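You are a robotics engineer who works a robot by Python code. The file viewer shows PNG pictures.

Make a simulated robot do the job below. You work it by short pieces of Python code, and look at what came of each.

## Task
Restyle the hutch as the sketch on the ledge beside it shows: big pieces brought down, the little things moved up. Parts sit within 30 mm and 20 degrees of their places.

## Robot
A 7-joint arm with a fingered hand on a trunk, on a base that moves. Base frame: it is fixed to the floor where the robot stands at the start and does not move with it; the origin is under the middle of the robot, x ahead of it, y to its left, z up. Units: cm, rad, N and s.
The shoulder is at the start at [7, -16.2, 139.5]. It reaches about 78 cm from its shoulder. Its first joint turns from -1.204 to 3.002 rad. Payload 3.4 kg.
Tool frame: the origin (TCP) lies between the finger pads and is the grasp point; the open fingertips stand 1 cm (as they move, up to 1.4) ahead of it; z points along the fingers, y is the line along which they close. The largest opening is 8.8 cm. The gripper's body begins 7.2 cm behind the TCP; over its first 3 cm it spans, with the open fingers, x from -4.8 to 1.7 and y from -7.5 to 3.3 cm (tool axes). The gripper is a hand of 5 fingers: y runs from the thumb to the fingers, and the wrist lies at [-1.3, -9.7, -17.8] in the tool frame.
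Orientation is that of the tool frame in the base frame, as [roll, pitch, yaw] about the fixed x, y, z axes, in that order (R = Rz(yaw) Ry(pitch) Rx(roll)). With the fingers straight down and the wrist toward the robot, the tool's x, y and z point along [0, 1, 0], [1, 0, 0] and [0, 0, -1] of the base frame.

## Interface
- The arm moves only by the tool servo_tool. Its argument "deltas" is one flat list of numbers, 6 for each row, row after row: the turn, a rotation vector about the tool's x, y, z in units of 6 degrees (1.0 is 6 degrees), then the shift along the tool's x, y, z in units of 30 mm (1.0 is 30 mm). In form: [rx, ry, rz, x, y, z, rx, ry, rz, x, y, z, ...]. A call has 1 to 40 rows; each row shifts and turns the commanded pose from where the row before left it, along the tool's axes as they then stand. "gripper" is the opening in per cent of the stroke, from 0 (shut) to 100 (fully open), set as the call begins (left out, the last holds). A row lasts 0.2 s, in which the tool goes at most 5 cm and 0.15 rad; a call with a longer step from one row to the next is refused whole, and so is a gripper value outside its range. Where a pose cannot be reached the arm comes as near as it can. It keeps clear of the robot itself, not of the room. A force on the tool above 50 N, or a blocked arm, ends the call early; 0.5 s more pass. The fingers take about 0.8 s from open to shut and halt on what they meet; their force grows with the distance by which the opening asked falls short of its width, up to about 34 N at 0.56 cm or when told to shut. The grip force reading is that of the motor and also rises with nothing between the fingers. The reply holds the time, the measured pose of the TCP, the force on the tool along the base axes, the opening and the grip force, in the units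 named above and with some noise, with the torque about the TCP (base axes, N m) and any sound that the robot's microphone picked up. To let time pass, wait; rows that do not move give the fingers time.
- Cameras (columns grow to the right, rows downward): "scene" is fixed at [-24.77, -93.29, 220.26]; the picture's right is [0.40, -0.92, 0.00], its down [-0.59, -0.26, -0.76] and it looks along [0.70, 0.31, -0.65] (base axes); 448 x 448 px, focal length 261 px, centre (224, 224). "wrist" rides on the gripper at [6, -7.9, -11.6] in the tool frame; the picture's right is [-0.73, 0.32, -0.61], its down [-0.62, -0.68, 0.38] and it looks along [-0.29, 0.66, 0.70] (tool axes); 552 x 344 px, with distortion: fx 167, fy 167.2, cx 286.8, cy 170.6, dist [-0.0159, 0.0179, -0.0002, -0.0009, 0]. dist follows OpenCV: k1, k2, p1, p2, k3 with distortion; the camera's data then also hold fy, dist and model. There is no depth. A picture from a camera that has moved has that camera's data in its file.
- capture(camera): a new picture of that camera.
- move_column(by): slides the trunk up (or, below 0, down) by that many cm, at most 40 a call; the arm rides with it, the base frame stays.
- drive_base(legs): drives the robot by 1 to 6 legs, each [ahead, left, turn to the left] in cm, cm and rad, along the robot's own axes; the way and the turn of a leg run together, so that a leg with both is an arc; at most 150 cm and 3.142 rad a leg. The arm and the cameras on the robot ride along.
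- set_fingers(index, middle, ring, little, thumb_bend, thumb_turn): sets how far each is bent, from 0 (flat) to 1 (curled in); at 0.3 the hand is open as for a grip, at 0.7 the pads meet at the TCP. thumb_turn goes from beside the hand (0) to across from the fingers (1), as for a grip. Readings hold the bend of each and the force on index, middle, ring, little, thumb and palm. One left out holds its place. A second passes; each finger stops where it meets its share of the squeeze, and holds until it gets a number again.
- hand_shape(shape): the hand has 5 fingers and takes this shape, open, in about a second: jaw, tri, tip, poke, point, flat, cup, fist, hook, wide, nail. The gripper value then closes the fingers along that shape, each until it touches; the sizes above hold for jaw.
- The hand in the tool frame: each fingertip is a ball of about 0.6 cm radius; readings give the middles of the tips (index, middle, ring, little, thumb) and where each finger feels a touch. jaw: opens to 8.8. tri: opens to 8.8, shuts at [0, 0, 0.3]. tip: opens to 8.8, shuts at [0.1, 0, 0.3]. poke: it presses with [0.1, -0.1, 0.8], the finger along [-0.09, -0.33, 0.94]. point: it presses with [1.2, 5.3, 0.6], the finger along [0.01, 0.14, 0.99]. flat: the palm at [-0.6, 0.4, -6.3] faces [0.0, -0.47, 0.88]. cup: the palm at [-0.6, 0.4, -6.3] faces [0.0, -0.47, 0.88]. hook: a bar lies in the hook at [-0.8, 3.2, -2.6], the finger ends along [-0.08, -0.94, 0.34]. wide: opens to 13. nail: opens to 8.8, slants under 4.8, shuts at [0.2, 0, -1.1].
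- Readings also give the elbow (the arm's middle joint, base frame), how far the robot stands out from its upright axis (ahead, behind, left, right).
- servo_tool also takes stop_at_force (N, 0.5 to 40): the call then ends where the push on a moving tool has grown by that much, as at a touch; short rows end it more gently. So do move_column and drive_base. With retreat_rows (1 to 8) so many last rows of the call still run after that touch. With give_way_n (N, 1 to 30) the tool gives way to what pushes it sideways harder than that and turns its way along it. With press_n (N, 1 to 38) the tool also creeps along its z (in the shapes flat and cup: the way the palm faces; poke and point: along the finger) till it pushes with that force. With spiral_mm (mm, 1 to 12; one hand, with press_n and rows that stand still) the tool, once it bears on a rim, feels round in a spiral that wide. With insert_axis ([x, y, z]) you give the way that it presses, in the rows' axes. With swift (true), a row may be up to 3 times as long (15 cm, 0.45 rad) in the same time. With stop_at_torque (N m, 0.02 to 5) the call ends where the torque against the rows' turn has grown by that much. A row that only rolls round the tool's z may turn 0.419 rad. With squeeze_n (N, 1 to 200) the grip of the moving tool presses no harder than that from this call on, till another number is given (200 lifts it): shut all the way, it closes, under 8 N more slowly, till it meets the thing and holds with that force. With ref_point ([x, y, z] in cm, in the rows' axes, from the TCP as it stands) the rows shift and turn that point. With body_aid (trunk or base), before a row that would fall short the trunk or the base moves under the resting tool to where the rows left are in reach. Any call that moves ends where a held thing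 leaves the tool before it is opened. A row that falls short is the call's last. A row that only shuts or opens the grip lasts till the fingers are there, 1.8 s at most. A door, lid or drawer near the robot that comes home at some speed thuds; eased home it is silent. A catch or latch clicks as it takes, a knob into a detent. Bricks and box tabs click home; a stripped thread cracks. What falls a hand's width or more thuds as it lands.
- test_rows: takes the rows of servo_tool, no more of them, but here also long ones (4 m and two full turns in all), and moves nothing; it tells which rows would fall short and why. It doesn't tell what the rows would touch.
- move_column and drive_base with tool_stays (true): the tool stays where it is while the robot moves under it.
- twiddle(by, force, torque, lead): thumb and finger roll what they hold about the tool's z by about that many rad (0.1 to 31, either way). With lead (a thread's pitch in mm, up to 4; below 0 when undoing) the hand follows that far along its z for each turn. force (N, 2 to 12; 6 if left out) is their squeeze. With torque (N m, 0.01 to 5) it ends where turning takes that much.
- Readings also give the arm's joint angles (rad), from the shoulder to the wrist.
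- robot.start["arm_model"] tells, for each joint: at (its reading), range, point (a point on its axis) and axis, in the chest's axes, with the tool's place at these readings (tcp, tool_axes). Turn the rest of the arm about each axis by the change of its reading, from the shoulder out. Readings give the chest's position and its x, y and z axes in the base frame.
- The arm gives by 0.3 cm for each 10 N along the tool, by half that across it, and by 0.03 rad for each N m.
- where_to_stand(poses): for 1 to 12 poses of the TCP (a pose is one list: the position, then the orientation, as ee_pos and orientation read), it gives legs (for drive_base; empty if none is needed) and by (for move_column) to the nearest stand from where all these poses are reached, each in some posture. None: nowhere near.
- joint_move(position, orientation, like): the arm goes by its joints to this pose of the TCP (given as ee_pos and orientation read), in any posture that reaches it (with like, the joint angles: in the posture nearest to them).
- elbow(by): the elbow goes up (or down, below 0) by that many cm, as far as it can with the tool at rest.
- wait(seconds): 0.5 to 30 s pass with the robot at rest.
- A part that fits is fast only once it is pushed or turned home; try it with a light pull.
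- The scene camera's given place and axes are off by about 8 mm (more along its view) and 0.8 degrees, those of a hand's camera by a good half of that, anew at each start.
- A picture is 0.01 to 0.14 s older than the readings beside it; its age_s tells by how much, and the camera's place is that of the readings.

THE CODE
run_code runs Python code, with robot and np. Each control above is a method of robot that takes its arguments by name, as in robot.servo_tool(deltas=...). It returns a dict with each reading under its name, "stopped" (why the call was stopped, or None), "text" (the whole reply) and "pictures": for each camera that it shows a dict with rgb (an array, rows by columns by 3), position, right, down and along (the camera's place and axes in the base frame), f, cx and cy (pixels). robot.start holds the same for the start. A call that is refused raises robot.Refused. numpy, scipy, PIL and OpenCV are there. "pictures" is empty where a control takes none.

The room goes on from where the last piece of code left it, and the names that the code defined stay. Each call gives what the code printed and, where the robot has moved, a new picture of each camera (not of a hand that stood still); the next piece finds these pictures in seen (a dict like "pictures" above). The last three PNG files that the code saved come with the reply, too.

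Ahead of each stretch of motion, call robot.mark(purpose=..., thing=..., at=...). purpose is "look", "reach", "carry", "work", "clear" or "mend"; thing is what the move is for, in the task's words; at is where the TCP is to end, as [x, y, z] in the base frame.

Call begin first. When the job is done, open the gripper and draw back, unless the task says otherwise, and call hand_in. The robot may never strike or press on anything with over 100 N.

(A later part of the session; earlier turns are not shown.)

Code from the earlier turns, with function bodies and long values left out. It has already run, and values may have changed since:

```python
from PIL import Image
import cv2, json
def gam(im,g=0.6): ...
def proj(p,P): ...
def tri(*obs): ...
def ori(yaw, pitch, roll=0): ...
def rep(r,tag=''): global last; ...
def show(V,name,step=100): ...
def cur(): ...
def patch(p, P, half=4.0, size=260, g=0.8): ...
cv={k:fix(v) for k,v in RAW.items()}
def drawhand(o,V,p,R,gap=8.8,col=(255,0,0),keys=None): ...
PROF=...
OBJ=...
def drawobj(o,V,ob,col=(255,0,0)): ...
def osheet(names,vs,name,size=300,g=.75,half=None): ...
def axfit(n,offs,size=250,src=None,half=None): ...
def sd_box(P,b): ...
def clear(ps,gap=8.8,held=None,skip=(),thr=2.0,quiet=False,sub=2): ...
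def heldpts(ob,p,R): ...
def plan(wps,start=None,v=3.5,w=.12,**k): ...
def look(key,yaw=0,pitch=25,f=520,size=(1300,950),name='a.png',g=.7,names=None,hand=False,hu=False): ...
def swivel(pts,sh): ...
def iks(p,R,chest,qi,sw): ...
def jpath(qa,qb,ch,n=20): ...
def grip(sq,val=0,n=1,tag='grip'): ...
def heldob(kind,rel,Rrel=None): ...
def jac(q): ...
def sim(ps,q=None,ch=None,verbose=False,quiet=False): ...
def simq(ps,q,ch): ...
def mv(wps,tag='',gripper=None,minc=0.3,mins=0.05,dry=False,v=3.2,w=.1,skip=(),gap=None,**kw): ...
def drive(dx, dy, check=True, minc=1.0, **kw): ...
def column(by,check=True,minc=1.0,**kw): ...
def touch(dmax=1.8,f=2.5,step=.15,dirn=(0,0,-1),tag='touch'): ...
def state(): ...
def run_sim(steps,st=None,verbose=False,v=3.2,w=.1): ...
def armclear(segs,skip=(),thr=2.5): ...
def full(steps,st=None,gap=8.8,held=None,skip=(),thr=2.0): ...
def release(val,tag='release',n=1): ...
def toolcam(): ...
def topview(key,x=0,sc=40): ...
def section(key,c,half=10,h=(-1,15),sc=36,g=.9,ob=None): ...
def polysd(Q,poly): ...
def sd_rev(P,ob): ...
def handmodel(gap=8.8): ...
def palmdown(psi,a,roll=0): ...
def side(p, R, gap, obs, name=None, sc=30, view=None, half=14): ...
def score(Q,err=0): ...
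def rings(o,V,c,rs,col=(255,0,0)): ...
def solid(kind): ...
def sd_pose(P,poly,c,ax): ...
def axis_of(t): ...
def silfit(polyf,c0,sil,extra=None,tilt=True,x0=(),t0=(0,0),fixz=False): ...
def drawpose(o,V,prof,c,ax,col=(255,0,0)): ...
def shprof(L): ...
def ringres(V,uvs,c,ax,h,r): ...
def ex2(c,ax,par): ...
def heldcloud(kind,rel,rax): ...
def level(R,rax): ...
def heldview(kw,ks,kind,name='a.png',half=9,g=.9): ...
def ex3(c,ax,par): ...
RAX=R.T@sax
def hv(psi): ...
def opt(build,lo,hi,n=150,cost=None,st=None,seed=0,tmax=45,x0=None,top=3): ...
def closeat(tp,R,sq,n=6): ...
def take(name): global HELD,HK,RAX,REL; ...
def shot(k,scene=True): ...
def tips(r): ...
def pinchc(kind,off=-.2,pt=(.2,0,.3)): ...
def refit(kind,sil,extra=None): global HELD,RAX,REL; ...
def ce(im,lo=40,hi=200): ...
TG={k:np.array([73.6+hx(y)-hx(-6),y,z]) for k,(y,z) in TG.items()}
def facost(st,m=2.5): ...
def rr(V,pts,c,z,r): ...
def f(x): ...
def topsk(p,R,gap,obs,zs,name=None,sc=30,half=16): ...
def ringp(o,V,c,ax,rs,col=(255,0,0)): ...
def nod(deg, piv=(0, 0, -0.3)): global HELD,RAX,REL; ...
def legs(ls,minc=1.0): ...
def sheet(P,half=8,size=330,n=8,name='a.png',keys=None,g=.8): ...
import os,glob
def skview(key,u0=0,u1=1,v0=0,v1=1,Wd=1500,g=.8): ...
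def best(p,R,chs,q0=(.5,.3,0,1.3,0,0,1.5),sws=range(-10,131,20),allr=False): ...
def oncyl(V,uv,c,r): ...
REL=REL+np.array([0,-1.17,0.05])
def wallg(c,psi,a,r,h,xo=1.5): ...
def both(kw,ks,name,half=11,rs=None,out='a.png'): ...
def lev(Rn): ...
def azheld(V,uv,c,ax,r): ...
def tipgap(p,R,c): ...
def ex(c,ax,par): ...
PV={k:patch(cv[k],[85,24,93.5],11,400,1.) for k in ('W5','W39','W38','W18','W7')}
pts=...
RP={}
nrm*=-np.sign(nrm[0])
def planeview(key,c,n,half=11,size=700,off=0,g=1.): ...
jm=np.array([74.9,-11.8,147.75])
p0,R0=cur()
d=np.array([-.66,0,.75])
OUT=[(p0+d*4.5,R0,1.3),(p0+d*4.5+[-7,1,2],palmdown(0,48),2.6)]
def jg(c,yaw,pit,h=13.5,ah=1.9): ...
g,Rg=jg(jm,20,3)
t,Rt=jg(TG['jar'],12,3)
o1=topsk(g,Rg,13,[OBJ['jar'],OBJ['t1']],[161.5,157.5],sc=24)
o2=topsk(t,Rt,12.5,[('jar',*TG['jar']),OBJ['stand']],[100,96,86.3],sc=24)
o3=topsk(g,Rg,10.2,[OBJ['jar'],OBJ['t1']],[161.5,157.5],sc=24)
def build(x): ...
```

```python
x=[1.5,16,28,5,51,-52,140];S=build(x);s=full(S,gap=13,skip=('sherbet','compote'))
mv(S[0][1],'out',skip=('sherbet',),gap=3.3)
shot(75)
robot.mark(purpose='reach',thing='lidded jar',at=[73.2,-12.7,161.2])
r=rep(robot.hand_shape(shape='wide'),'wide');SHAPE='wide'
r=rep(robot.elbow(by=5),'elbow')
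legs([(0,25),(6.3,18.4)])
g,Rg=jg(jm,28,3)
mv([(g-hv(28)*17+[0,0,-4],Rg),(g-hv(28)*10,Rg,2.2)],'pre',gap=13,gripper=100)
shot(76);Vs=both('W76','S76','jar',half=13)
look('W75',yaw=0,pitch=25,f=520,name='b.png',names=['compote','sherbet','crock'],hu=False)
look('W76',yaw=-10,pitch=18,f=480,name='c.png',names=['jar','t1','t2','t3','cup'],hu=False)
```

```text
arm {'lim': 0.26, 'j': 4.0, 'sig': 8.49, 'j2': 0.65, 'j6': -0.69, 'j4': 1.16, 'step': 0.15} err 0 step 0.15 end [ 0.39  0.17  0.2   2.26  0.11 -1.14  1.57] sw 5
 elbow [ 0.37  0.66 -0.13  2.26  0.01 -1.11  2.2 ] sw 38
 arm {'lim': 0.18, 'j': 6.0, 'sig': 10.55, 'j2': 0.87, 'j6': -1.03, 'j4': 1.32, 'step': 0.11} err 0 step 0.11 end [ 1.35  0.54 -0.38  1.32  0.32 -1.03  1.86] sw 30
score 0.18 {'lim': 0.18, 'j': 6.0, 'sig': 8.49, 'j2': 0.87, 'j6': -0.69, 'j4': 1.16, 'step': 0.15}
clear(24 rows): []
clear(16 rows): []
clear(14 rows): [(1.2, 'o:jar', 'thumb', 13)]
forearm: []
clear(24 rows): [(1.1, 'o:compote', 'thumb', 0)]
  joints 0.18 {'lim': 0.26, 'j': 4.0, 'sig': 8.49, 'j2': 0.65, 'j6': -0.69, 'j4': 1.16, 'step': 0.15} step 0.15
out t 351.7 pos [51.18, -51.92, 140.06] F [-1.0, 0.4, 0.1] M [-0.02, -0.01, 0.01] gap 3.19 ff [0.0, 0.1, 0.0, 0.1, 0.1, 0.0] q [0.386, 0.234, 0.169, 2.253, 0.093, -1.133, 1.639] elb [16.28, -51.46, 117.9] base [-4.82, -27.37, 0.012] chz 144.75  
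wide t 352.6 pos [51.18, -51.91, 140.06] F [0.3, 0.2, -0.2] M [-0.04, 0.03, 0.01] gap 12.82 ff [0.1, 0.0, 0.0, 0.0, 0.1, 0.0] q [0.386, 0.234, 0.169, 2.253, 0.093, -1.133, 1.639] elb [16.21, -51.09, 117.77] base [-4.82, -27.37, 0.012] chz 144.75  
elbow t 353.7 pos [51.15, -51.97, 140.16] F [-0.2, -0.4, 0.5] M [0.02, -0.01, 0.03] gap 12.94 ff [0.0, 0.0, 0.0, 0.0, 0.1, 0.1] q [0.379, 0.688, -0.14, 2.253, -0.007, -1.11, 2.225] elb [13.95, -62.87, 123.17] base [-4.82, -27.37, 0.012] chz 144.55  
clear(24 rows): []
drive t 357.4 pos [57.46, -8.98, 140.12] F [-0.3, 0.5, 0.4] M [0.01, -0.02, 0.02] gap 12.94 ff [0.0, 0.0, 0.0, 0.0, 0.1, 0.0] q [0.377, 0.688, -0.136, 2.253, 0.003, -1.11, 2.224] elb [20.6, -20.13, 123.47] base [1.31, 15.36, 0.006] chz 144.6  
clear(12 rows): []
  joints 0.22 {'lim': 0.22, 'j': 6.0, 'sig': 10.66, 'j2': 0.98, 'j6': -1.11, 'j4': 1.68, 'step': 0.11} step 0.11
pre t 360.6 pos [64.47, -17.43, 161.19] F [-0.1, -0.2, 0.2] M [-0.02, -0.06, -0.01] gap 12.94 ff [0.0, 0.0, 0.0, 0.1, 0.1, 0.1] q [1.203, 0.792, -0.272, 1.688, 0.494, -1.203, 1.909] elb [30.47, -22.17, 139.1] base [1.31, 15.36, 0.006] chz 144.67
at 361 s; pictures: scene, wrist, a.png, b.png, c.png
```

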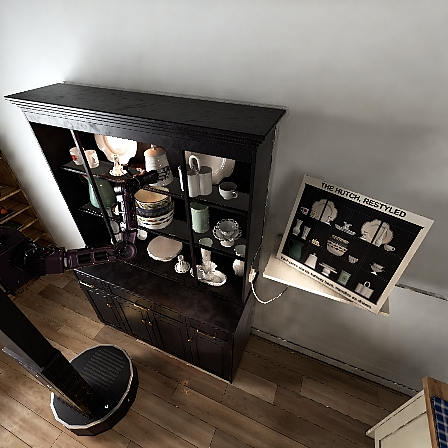

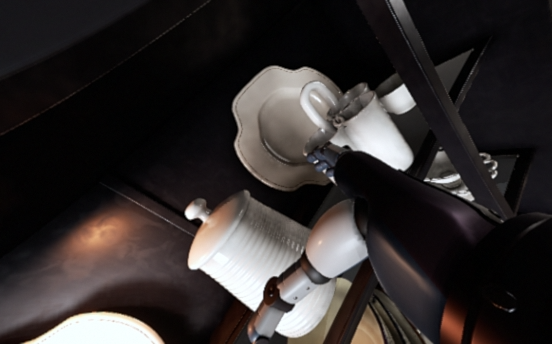

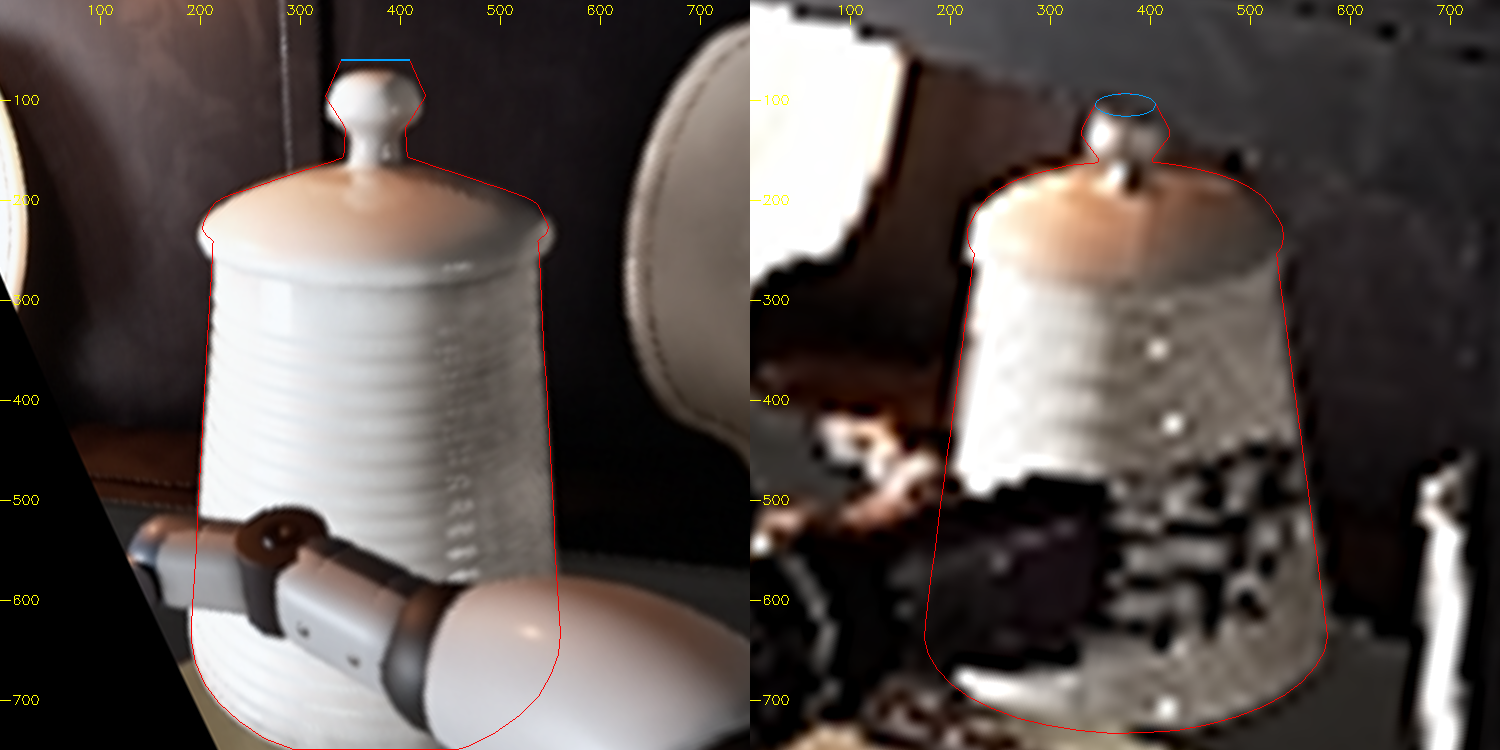

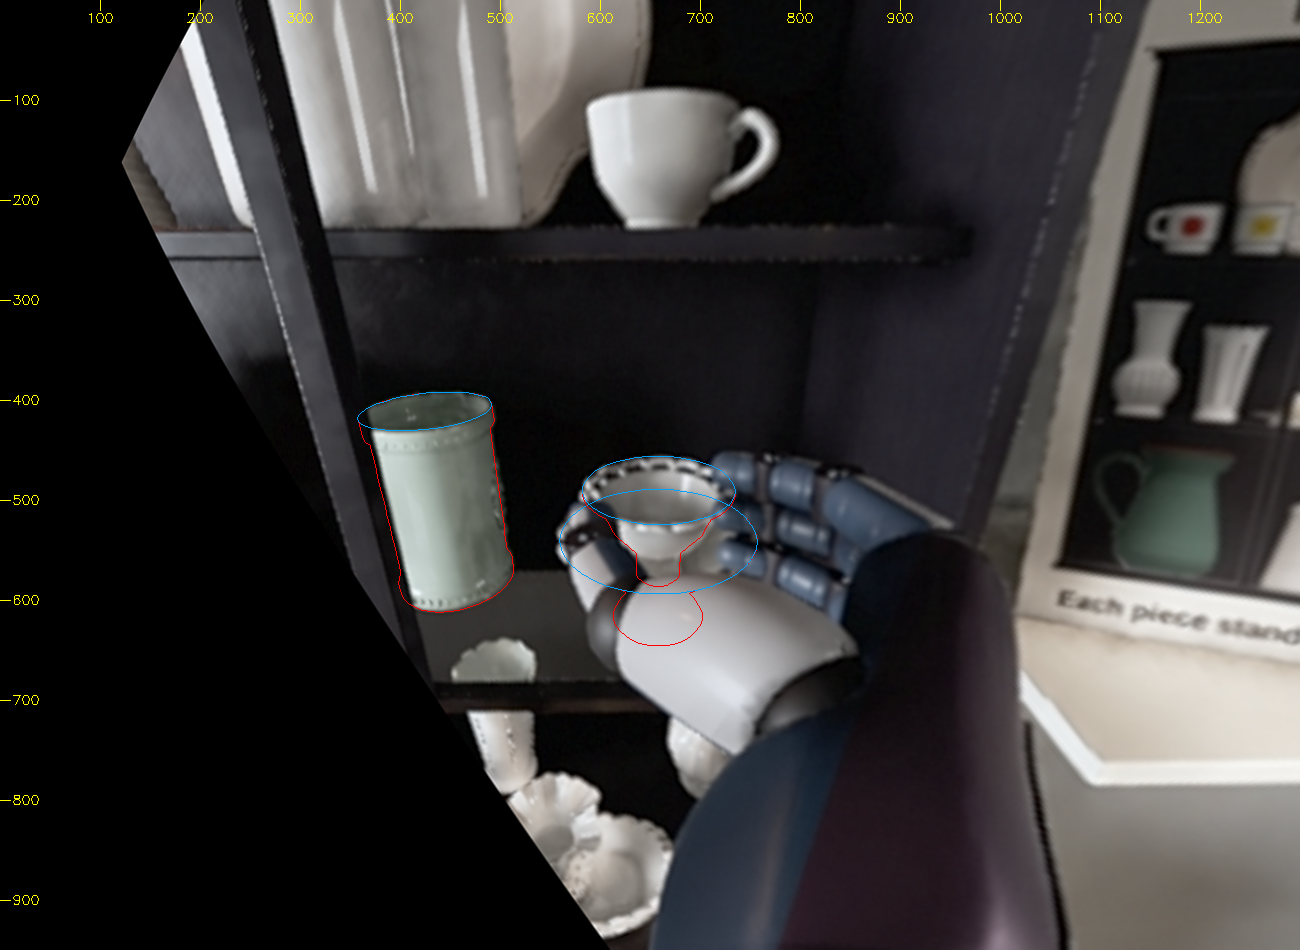

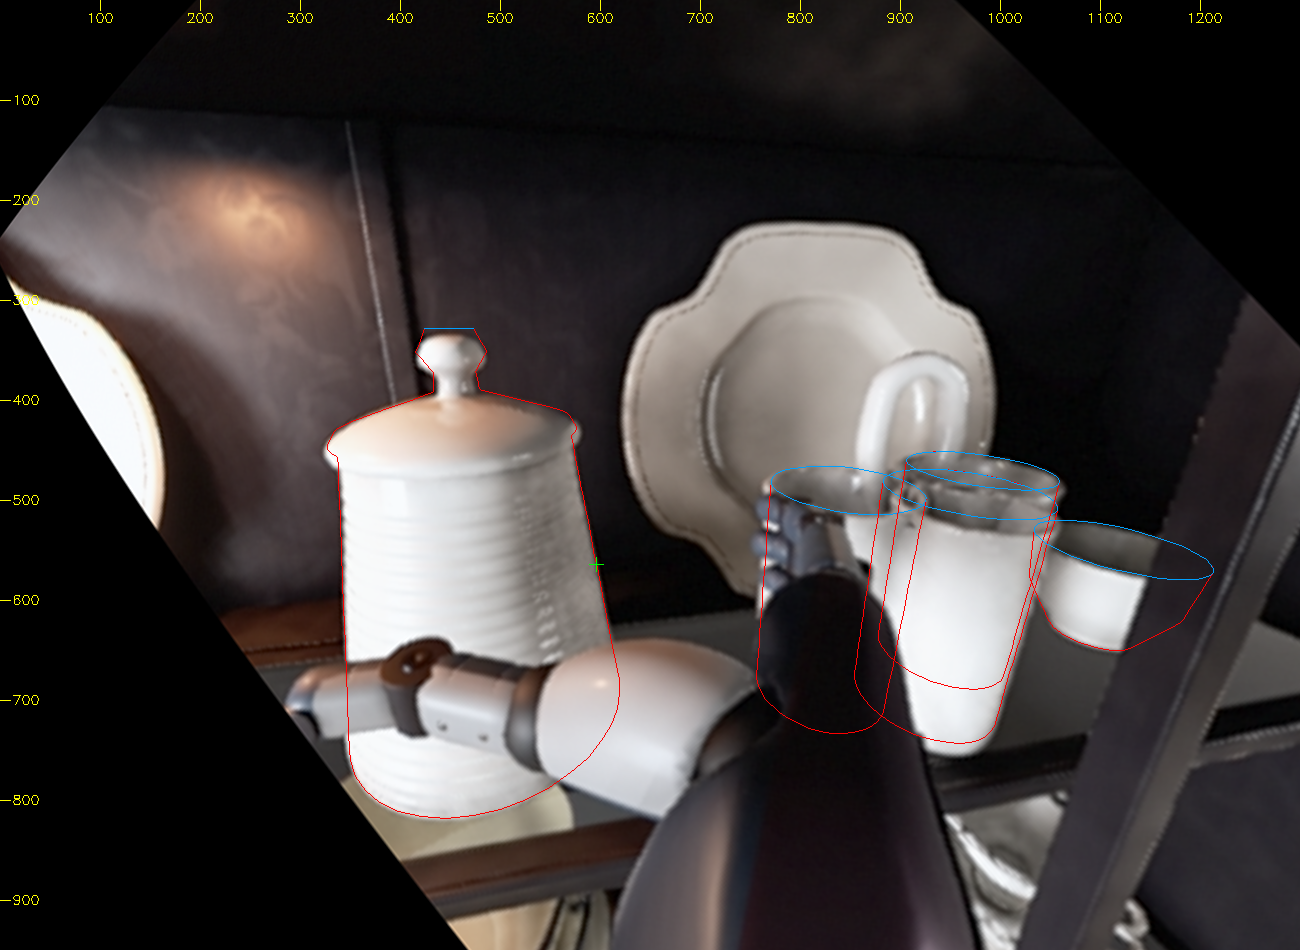

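```python
PROF['jar']=[(0,7.25),(14.8,5.15),(15.2,5.45),(15.7,5.1),(17.1,1),(18.1,.85),(19,1.45),(19.9,.8)]
jm=np.array([74.8,-11.8,147.75]);OBJ['jar']=('jar',*jm)
g,Rg=jg(jm,28,3,13.2,1.75)
r=mv([(g-hv(28)*2.5,Rg,2),(g,Rg,.8)],'in',gap=13,stop_at_force=3);tips(r)
shot(77,False)
r=grip(34,n=2);r=rep(robot.wait(seconds=.7),'w');tips(r)
take('jar');shot(78);Vs=heldview('W78','S78','jar',half=13)
```

```text
clear(9 rows): [(1.1, 'o:jar', 'thumb', 8)]
  joints 0.21 {'lim': 0.21, 'j': 6.0, 'sig': 10.65, 'j2': 0.79, 'j6': -1.03, 'j4': 1.33, 'step': 0.07} step 0.07
in t 365.1 pos [73.14, -12.53, 160.95] F [1.1, 0.5, 0.8] M [0.0, 0.01, 0.04] gap 12.94 ff [0.0, 0.0, 0.0, 0.0, 0.1, 0.1] q [1.349, 0.555, -0.405, 1.34, 0.321, -1.037, 1.89] elb [35.51, -16.07, 141.44] base [1.31, 15.36, 0.006] chz 144.68  
   [[0.51, 6.91, -1.19], [-0.99, 7.05, -1.1], [-2.39, 7.05, -1.45], [-3.77, 6.43, -3.19], [-0.01, -7.06, -1.32]] None mean None gf 0.0
grip t 367.4 pos [72.99, -12.57, 161.06] F [-2.2, -2.1, 0.7] M [-0.12, -0.02, 0.0] gap 9.36 ff [18.9, 7.5, 4.6, 0.5, 31.2, 0.0] q [1.351, 0.552, -0.403, 1.342, 0.316, -1.045, 1.897] elb [35.51, -16.07, 141.44] base [1.31, 15.36, 0.006] chz 144.64  
  gf 34.5 tips [[0.5, 5.12, 0.12], [-0.96, 5.24, 0.1], [-2.32, 5.44, -0.21], [-3.59, 4.77, -1.59], [-0.06, -4.99, 0.09]] [('touch', [[0.53, 4.69, -0.32], [-1.05, 4.98, 0.26], [-2.39, 5.09, 0.0], [-3.64, 4.51, -1.26], [0.0, -4.83, 0.04]])]
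w t 368.1 pos [72.98, -12.43, 161.04] F [-1.5, -0.8, 1.9] M [-0.02, 0.0, 0.03] gap 7.92 ff [16.0, 7.8, 3.2, 0.0, 26.9, 0.1] q [1.351, 0.553, -0.403, 1.342, 0.319, -1.045, 1.895] elb [35.51, -16.07, 141.44] base [1.31, 15.36, 0.006] chz 144.64  
   [[0.49, 4.72, 0.35], [-0.98, 4.8, 0.25], [-2.25, 5.16, 0.03], [-3.59, 4.77, -1.59], [0.04, -4.68, 0.25]] [[0.49, 4.48, 0.45], [-1.03, 4.56, 0.37], [-2.38, 4.72, 0.2], None, [0.0, -4.33, 0.26]] mean [-2.51, -1.2, 0.6] gf 34.5
held base [ 74.8  -11.8  147.75] axis [0. 0. 1.]
at 368 s; pictures: scene, wrist, a.png
```

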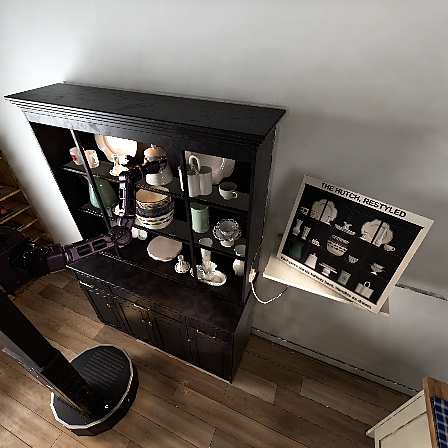

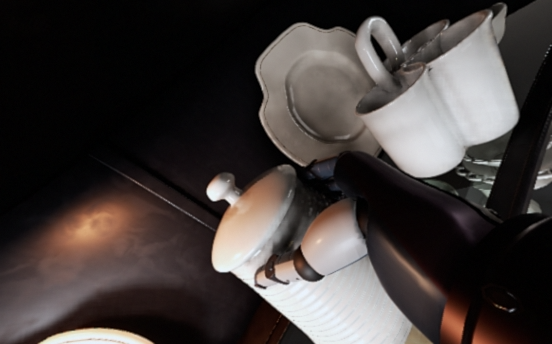

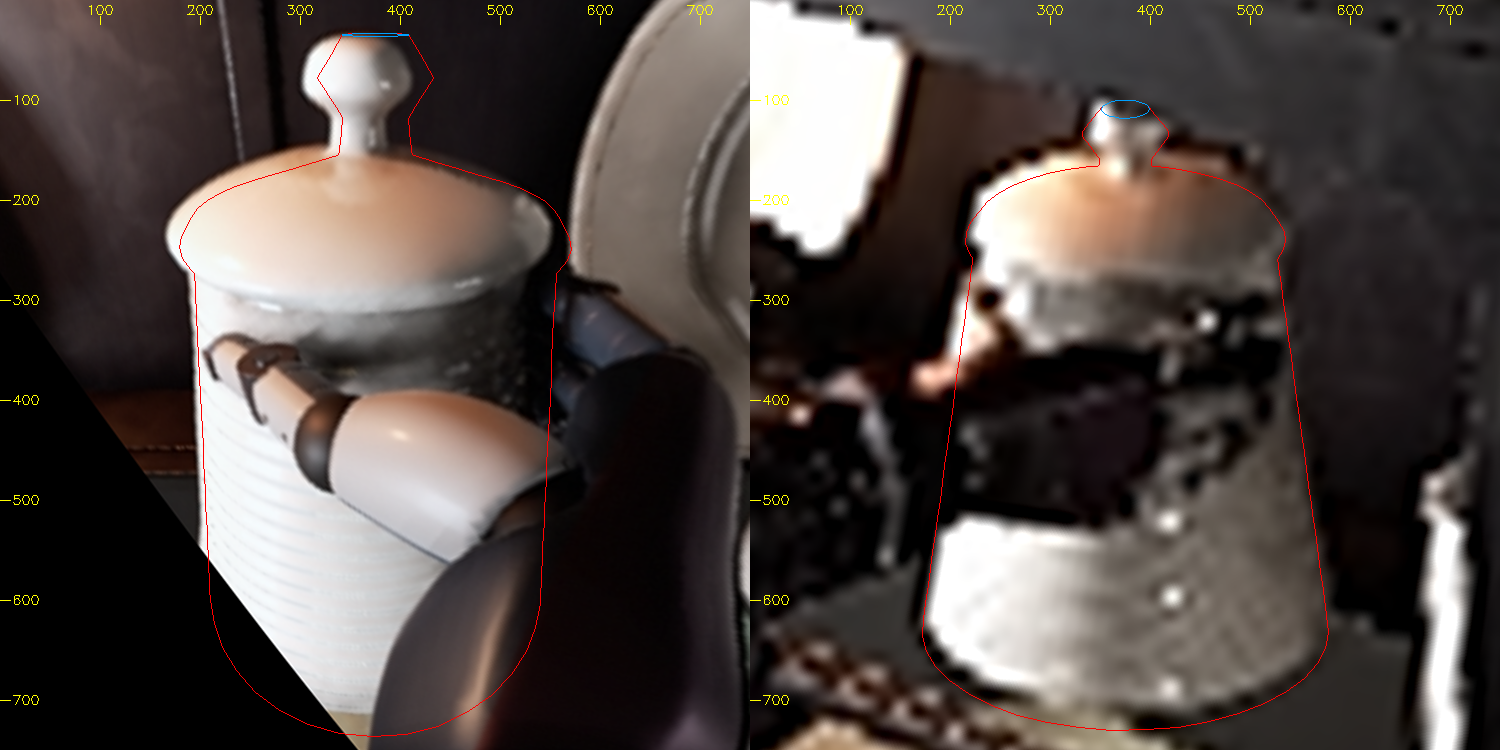

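```python
robot.mark(purpose='mend',thing='lidded jar',at=[73,-12.5,161])
r=release(100);tips(r);HELD=None;OBJ['jar']=('jar',*jm)
shot(79);O=[];VJ=[]
for k in ('W77','W78','W79','S77' if 'S77' in cv else 'S76','S78','S79'):
    V=patch(cv[k],jm+[0,0,10],13,560,.9);o=V['rgb'].copy();drawobj(o,V,OBJ['jar']);show(dict(V,rgb=o),'b.png');O.append(np.array(Image.open('b.png')));VJ.append(V)
Image.fromarray(np.vstack([np.hstack(O[:3]),np.hstack(O[3:])])).save('a.png');os.remove('b.png')
```

```text
release t 369.6 pos [73.23, -12.54, 161.01] F [0.4, -0.9, 0.0] M [0.01, 0.02, -0.01] gap 12.92 ff [0.1, 0.0, 0.1, 0.0, 0.0, 0.0] q [1.351, 0.552, -0.403, 1.339, 0.318, -1.045, 1.897] elb [35.56, -16.1, 141.27] base [1.31, 15.36, 0.006] chz 144.72  
   [[0.53, 6.96, -1.17], [-1.02, 7.06, -1.07], [-2.27, 7.12, -1.41], [-3.92, 6.61, -3.12], [0.12, -7.14, -1.36]] None mean [-0.79, -0.64, 0.55] gf 0.1
at 370 s; pictures: scene, wrist, a.png
```

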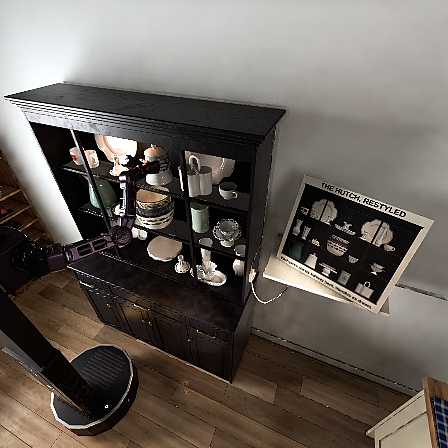

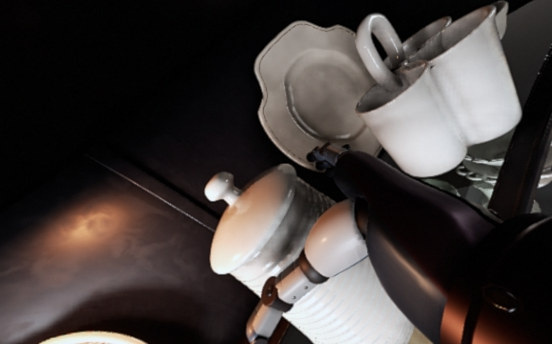

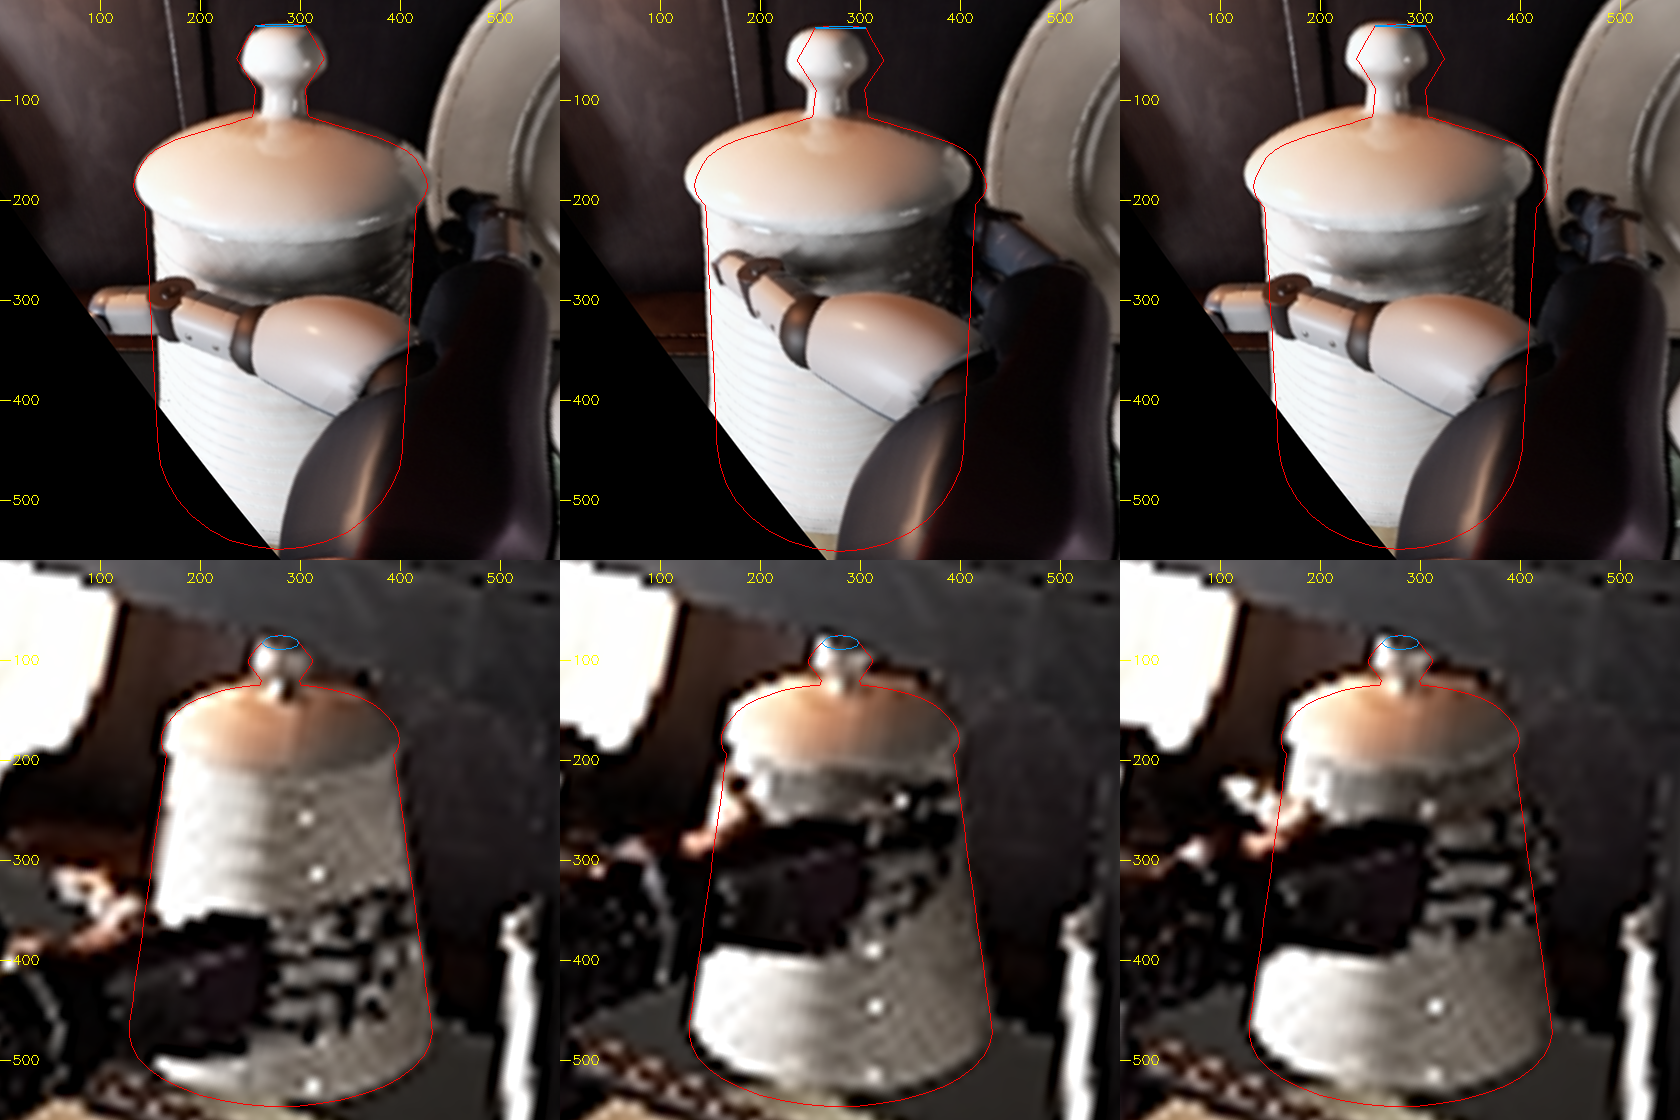

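```python
O=[section(k,c_,half=9,h=(-1,21),sc=34) for k,c_ in (('W76',jm),('W10',jm),('W2',jm))]
Image.fromarray(np.hstack(O)).save('a.png')
p,R=cur();V=patch(cv['W79'],p,9,900,.9);o=V['rgb'].copy();drawhand(o,V,p,R,13,(255,0,255),['fing','thumb','palm']);show(dict(V,rgb=o),'b.png')
```

```text
at 370 s; pictures: a.png, b.png
```

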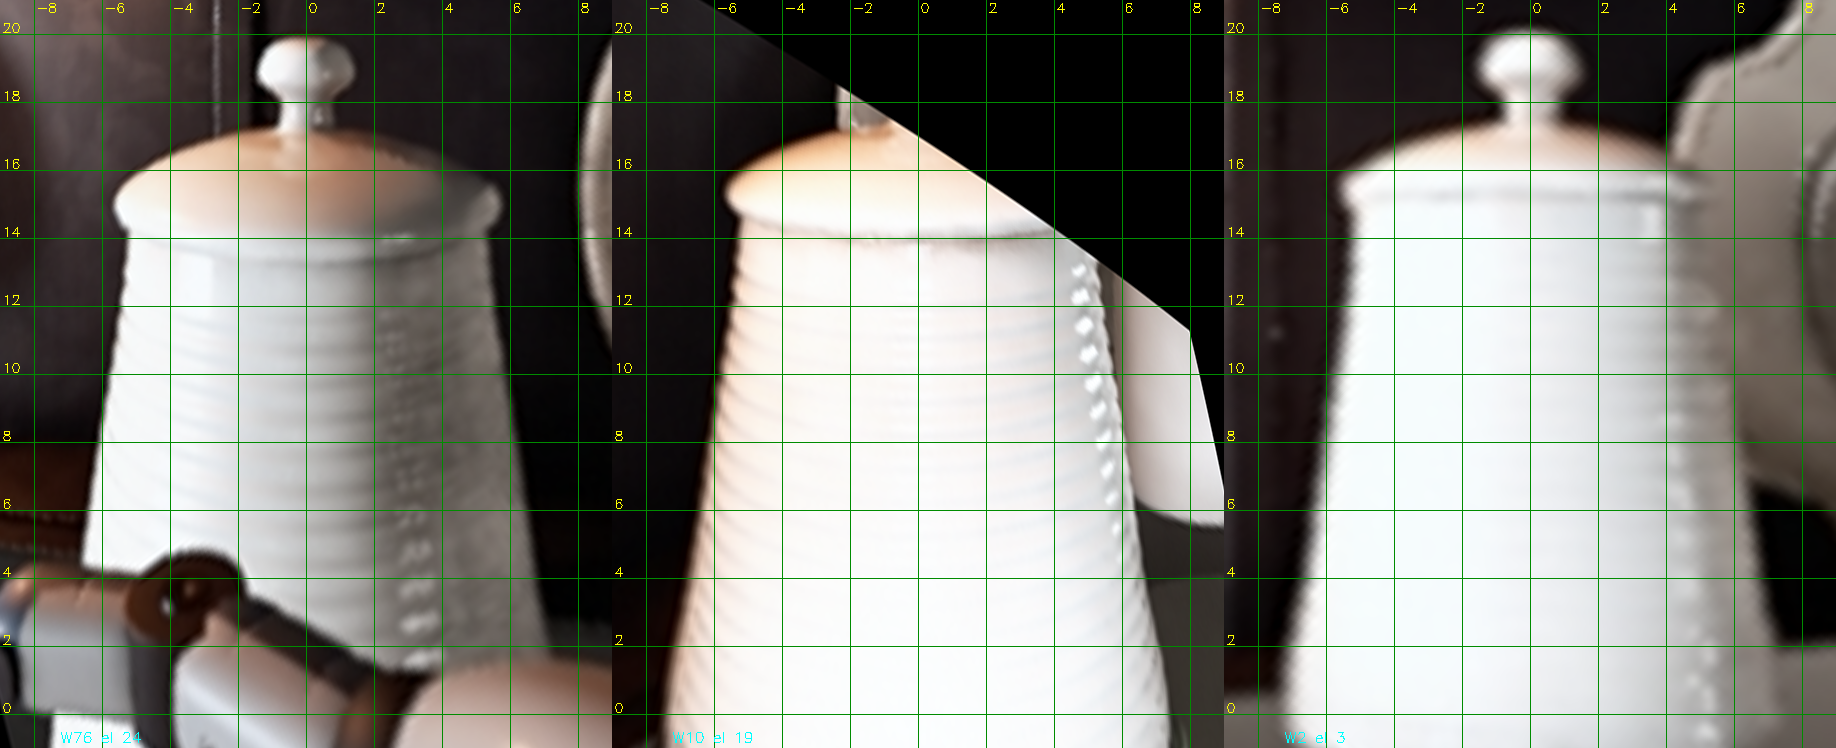

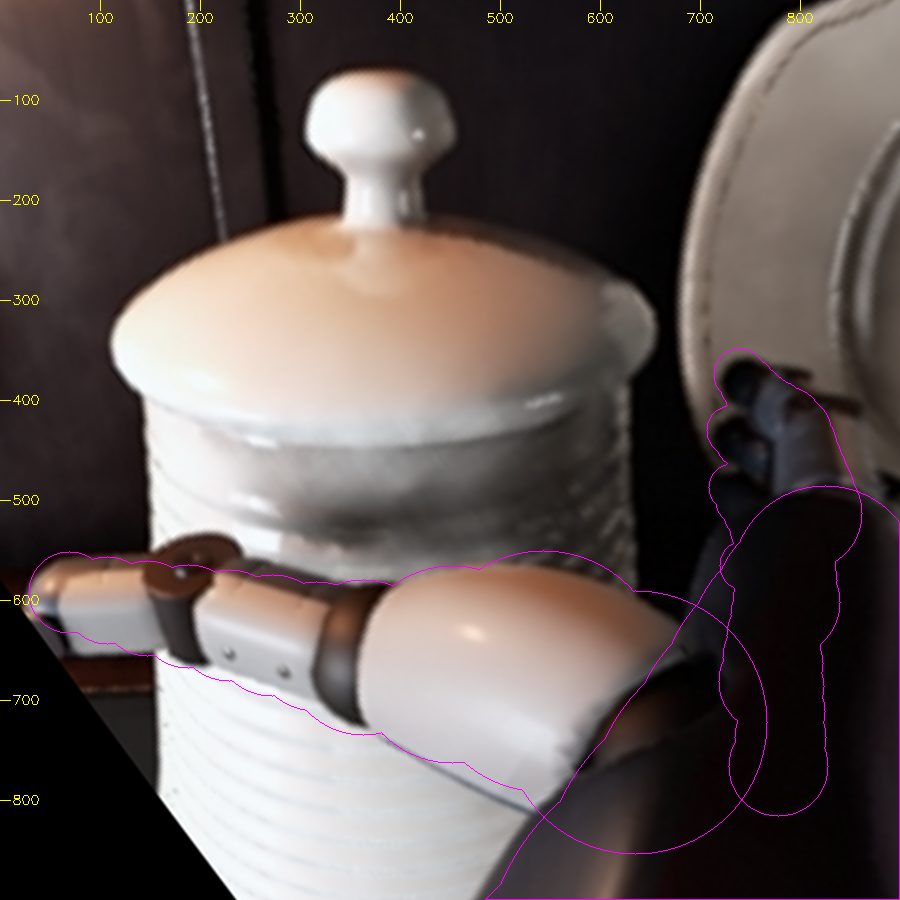

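```python
PROF['jar']=[(0,7.2),(14.9,5.0),(15.3,5.4),(15.8,5.1),(17.2,1),(18.1,.75),(19,1.45),(19.9,.8)]
c,ax,_=silfit(lambda x:solid('jar'),[75.3,-11.4,147.75],[(V,[(110,345),(657,322),(305,120),(457,120),(147,450),(155,530),(631,450),(635,540),(160,720),(380,68)],1.)],tilt=False,fixz=True)
jm=np.array([c[0],c[1],147.75]);OBJ['jar']=('jar',*jm);print('in tool',R.T@(jm+[0,0,13.2]-p))
g,Rg=jg(jm,28,3,13.35,.55)
r=mv([(g,Rg,.35)],'in',gap=13,stop_at_force=2,minc=-.3);tips(r)
r=grip(22,n=2)
for i in range(2): r=rep(robot.wait(seconds=.5),'w');tips(r)
take('jar');shot(80);Vs=heldview('W80','S80','jar',half=13)
```

```text
fit c [ 75.44 -11.37 147.75] axis [-0.  0.  1.] tilt 0.0 par [] rms 0.09
in tool [ 0.07 -0.01  2.5 ]
clear(8 rows): [(0.2, 'o:jar', 'thumb', 7)]
  joints 0.31 {'lim': 0.37, 'j': 6.0, 'sig': 10.08, 'j2': 0.55, 'j6': -0.98, 'j4': 1.24, 'step': 0.02} step 0.02
in t 371.7 pos [74.93, -11.51, 161.15] F [0.1, -0.5, 0.8] M [-0.02, 0.01, 0.0] gap 12.92 ff [0.0, 0.0, 0.0, 0.1, 0.0, 0.0] q [1.389, 0.501, -0.421, 1.246, 0.286, -0.998, 1.885] elb [36.64, -14.38, 142.11] base [1.31, 15.36, 0.006] chz 144.72  
   [[0.53, 6.96, -1.17], [-1.02, 7.06, -1.07], [-2.27, 7.12, -1.41], [-3.92, 6.61, -3.12], [0.12, -7.14, -1.36]] None mean None gf 0.1
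grip t 373.7 pos [74.77, -11.82, 161.19] F [-1.2, -3.6, 0.1] M [-0.14, -0.09, -0.02] gap 9.64 ff [11.5, 7.1, 3.4, 1.6, 21.3, 0.1] q [1.388, 0.503, -0.421, 1.248, 0.284, -0.997, 1.885] elb [36.21, -14.61, 142.2] base [1.31, 15.36, 0.006] chz 144.55  
  gf 22.4 tips [[0.47, 5.33, 0.11], [-1.03, 5.33, 0.12], [-2.28, 5.46, -0.35], [-3.69, 5.15, -1.75], [0.01, -5.64, -0.19]] [('touch', [[0.48, 4.89, -0.1], [-1.08, 5.08, 0.16], [-2.33, 5.16, -0.12], [-3.69, 4.42, -2.14], [0.04, -5.19, -0.24]])]
w t 374.2 pos [74.67, -11.66, 161.3] F [-3.1, -2.8, -0.2] M [-0.15, -0.1, 0.03] gap 9.5 ff [11.7, 8.0, 3.7, 1.1, 23.5, 0.0] q [1.386, 0.503, -0.421, 1.25, 0.286, -0.995, 1.885] elb [36.21, -14.61, 142.2] base [1.31, 15.36, 0.006] chz 144.55  
   [[0.47, 5.33, 0.11], [-1.03, 5.33, 0.12], [-2.25, 5.6, -0.25], [-3.69, 5.15, -1.75], [-0.01, -5.6, -0.08]] [[0.52, 4.97, -0.05], [-1.02, 5.09, 0.11], [-2.32, 5.2, -0.07], [-3.63, 4.34, -2.29], [0.02, -5.17, -0.26]] mean [-2.0, -2.48, 0.23] gf 22.3
w t 374.7 pos [74.6, -11.61, 161.15] F [-1.4, -1.2, 0.2] M [-0.19, -0.12, 0.04] gap 9.36 ff [12.5, 8.4, 4.3, 1.6, 26.2, 0.0] q [1.382, 0.504, -0.421, 1.253, 0.284, -0.993, 1.883] elb [36.43, -14.46, 142.14] base [1.31, 15.36, 0.006] chz 144.6  
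   [[0.54, 5.39, -0.03], [-0.99, 5.49, 0.03], [-2.25, 5.6, -0.25], [-3.69, 5.15, -1.75], [0.15, -5.49, -0.09]] [[0.44, 4.9, -0.11], [-1.03, 5.1, 0.06], [-2.32, 5.29, -0.16], [-3.65, 4.52, -2.04], [0.02, -5.2, -0.19]] mean [-2.05, -1.88, 0.28] gf 21.6
held base [ 75.44 -11.37 147.75] axis [-0. -0.  1.]
at 375 s; pictures: scene, wrist, a.png
```

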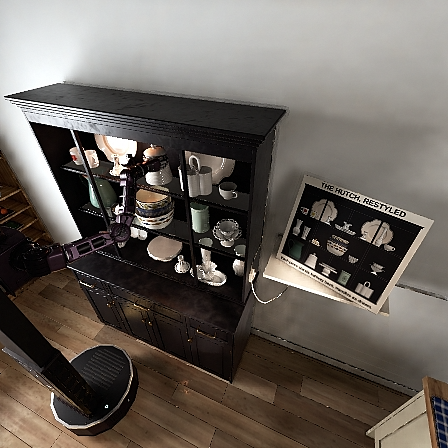

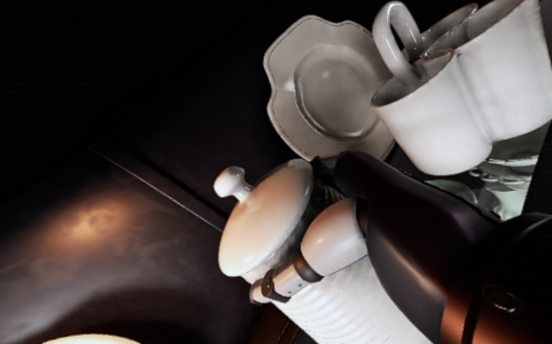

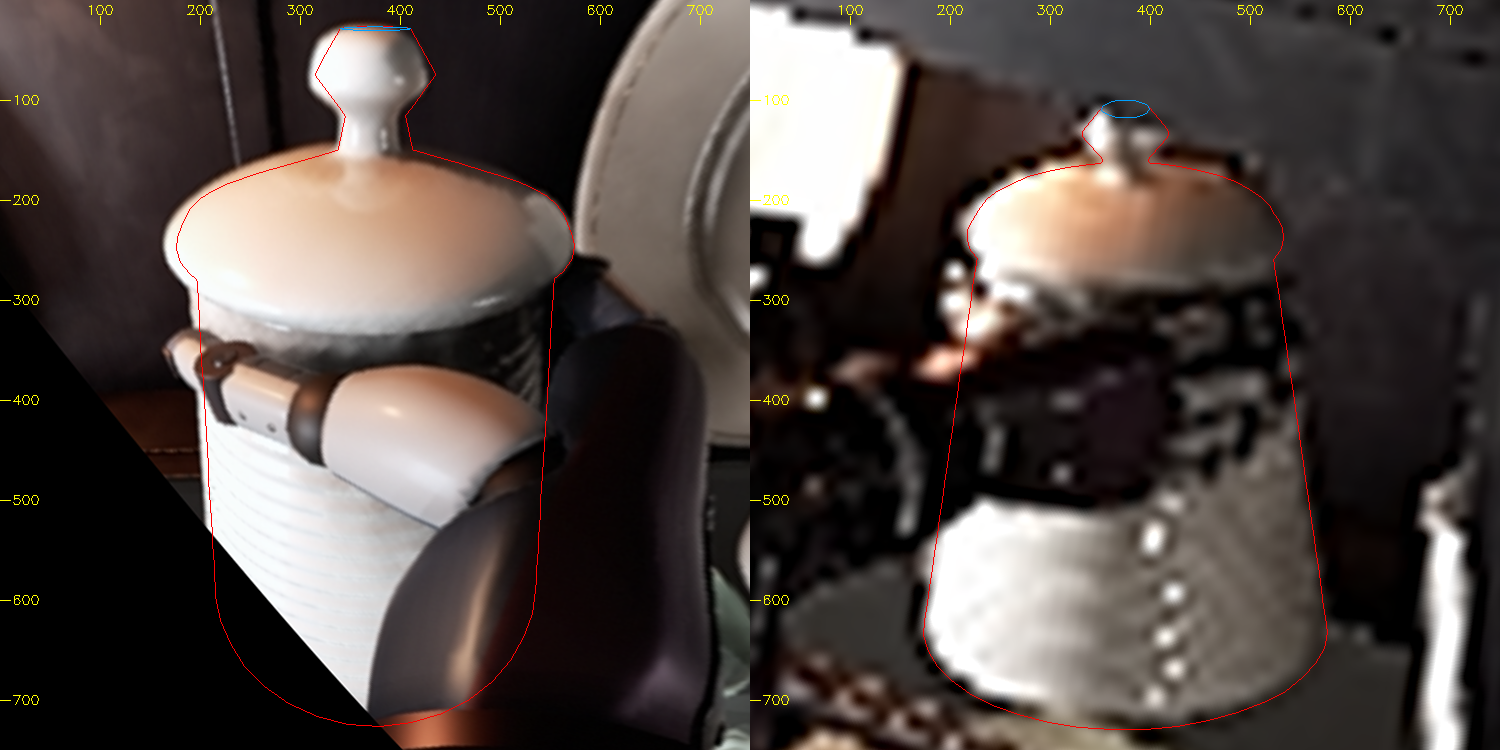

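```python
robot.mark(purpose='carry',thing='lidded jar',at=[72.6,13.2,99.6])
p,R=cur()
r=mv([(p+[0,0,1.4],R,.45)],'lift',minc=-.5,squeeze_n=27);tips(r);shot(81)
r=rep(robot.wait(seconds=1.),'w');tips(r);shot(82)
O=[]
for k in ('W81','W82'):
    p,R=cur();c=p+R@REL;V=patch(cv[k],c+[0,0,10],13,750,.9);o=V['rgb'].copy();drawpose(o,V,PROF['jar'],c,R@RAX);O.append(o)
Image.fromarray(np.hstack(O)).save('b.png');Vs=heldview('W82','S82','jar',half=13)
```

```text
clear(5 rows): [(-0.0, 'top', 'HELD', 0)]
  joints 0.32 {'lim': 0.41, 'j': 6.0, 'sig': 10.06, 'j2': 0.5, 'j6': -0.99, 'j4': 1.22, 'step': 0.01} step 0.01
lift t 377.0 pos [74.88, -11.46, 162.54] F [0.1, 0.5, -9.8] M [-0.03, 0.05, -0.02] gap 9.19 ff [12.2, 9.2, 6.3, 1.7, 28.6, 0.0] q [1.426, 0.494, -0.419, 1.23, 0.293, -1.018, 1.866] elb [36.41, -14.51, 143.35] base [1.31, 15.36, 0.006] chz 144.59  
   [[0.43, 5.19, 0.1], [-1.12, 5.43, 0.17], [-2.36, 5.47, -0.24], [-3.67, 4.91, -1.77], [-0.11, -5.6, -0.07]] [[0.39, 4.86, 0.02], [-1.06, 4.97, 0.21], [-2.51, 5.11, -0.03], [-3.84, 4.32, -2.11], [-0.14, -5.3, -0.1]] mean None gf 26.9
w t 378.0 pos [74.89, -11.44, 162.53] F [0.2, -0.3, -9.2] M [-0.04, 0.07, 0.02] gap 9.15 ff [11.8, 9.2, 7.2, 1.8, 29.0, 0.1] q [1.426, 0.492, -0.419, 1.229, 0.295, -1.018, 1.866] elb [36.41, -14.51, 143.35] base [1.31, 15.36, 0.006] chz 144.59  
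   [[0.43, 5.19, 0.1], [-1.1, 5.32, 0.17], [-2.35, 5.39, -0.15], [-3.67, 4.91, -1.77], [-0.11, -5.6, -0.07]] [[0.37, 4.94, 0.09], [-1.12, 5.01, 0.23], [-2.49, 5.1, -0.06], [-3.86, 4.34, -2.14], [-0.1, -5.36, -0.15]] mean [0.15, 0.17, -9.93] gf 26.6
held base [ 75.64 -11.13 149.13] axis [ 0.01 -0.    1.  ]
at 378 s; pictures: scene, wrist, b.png, a.png
```

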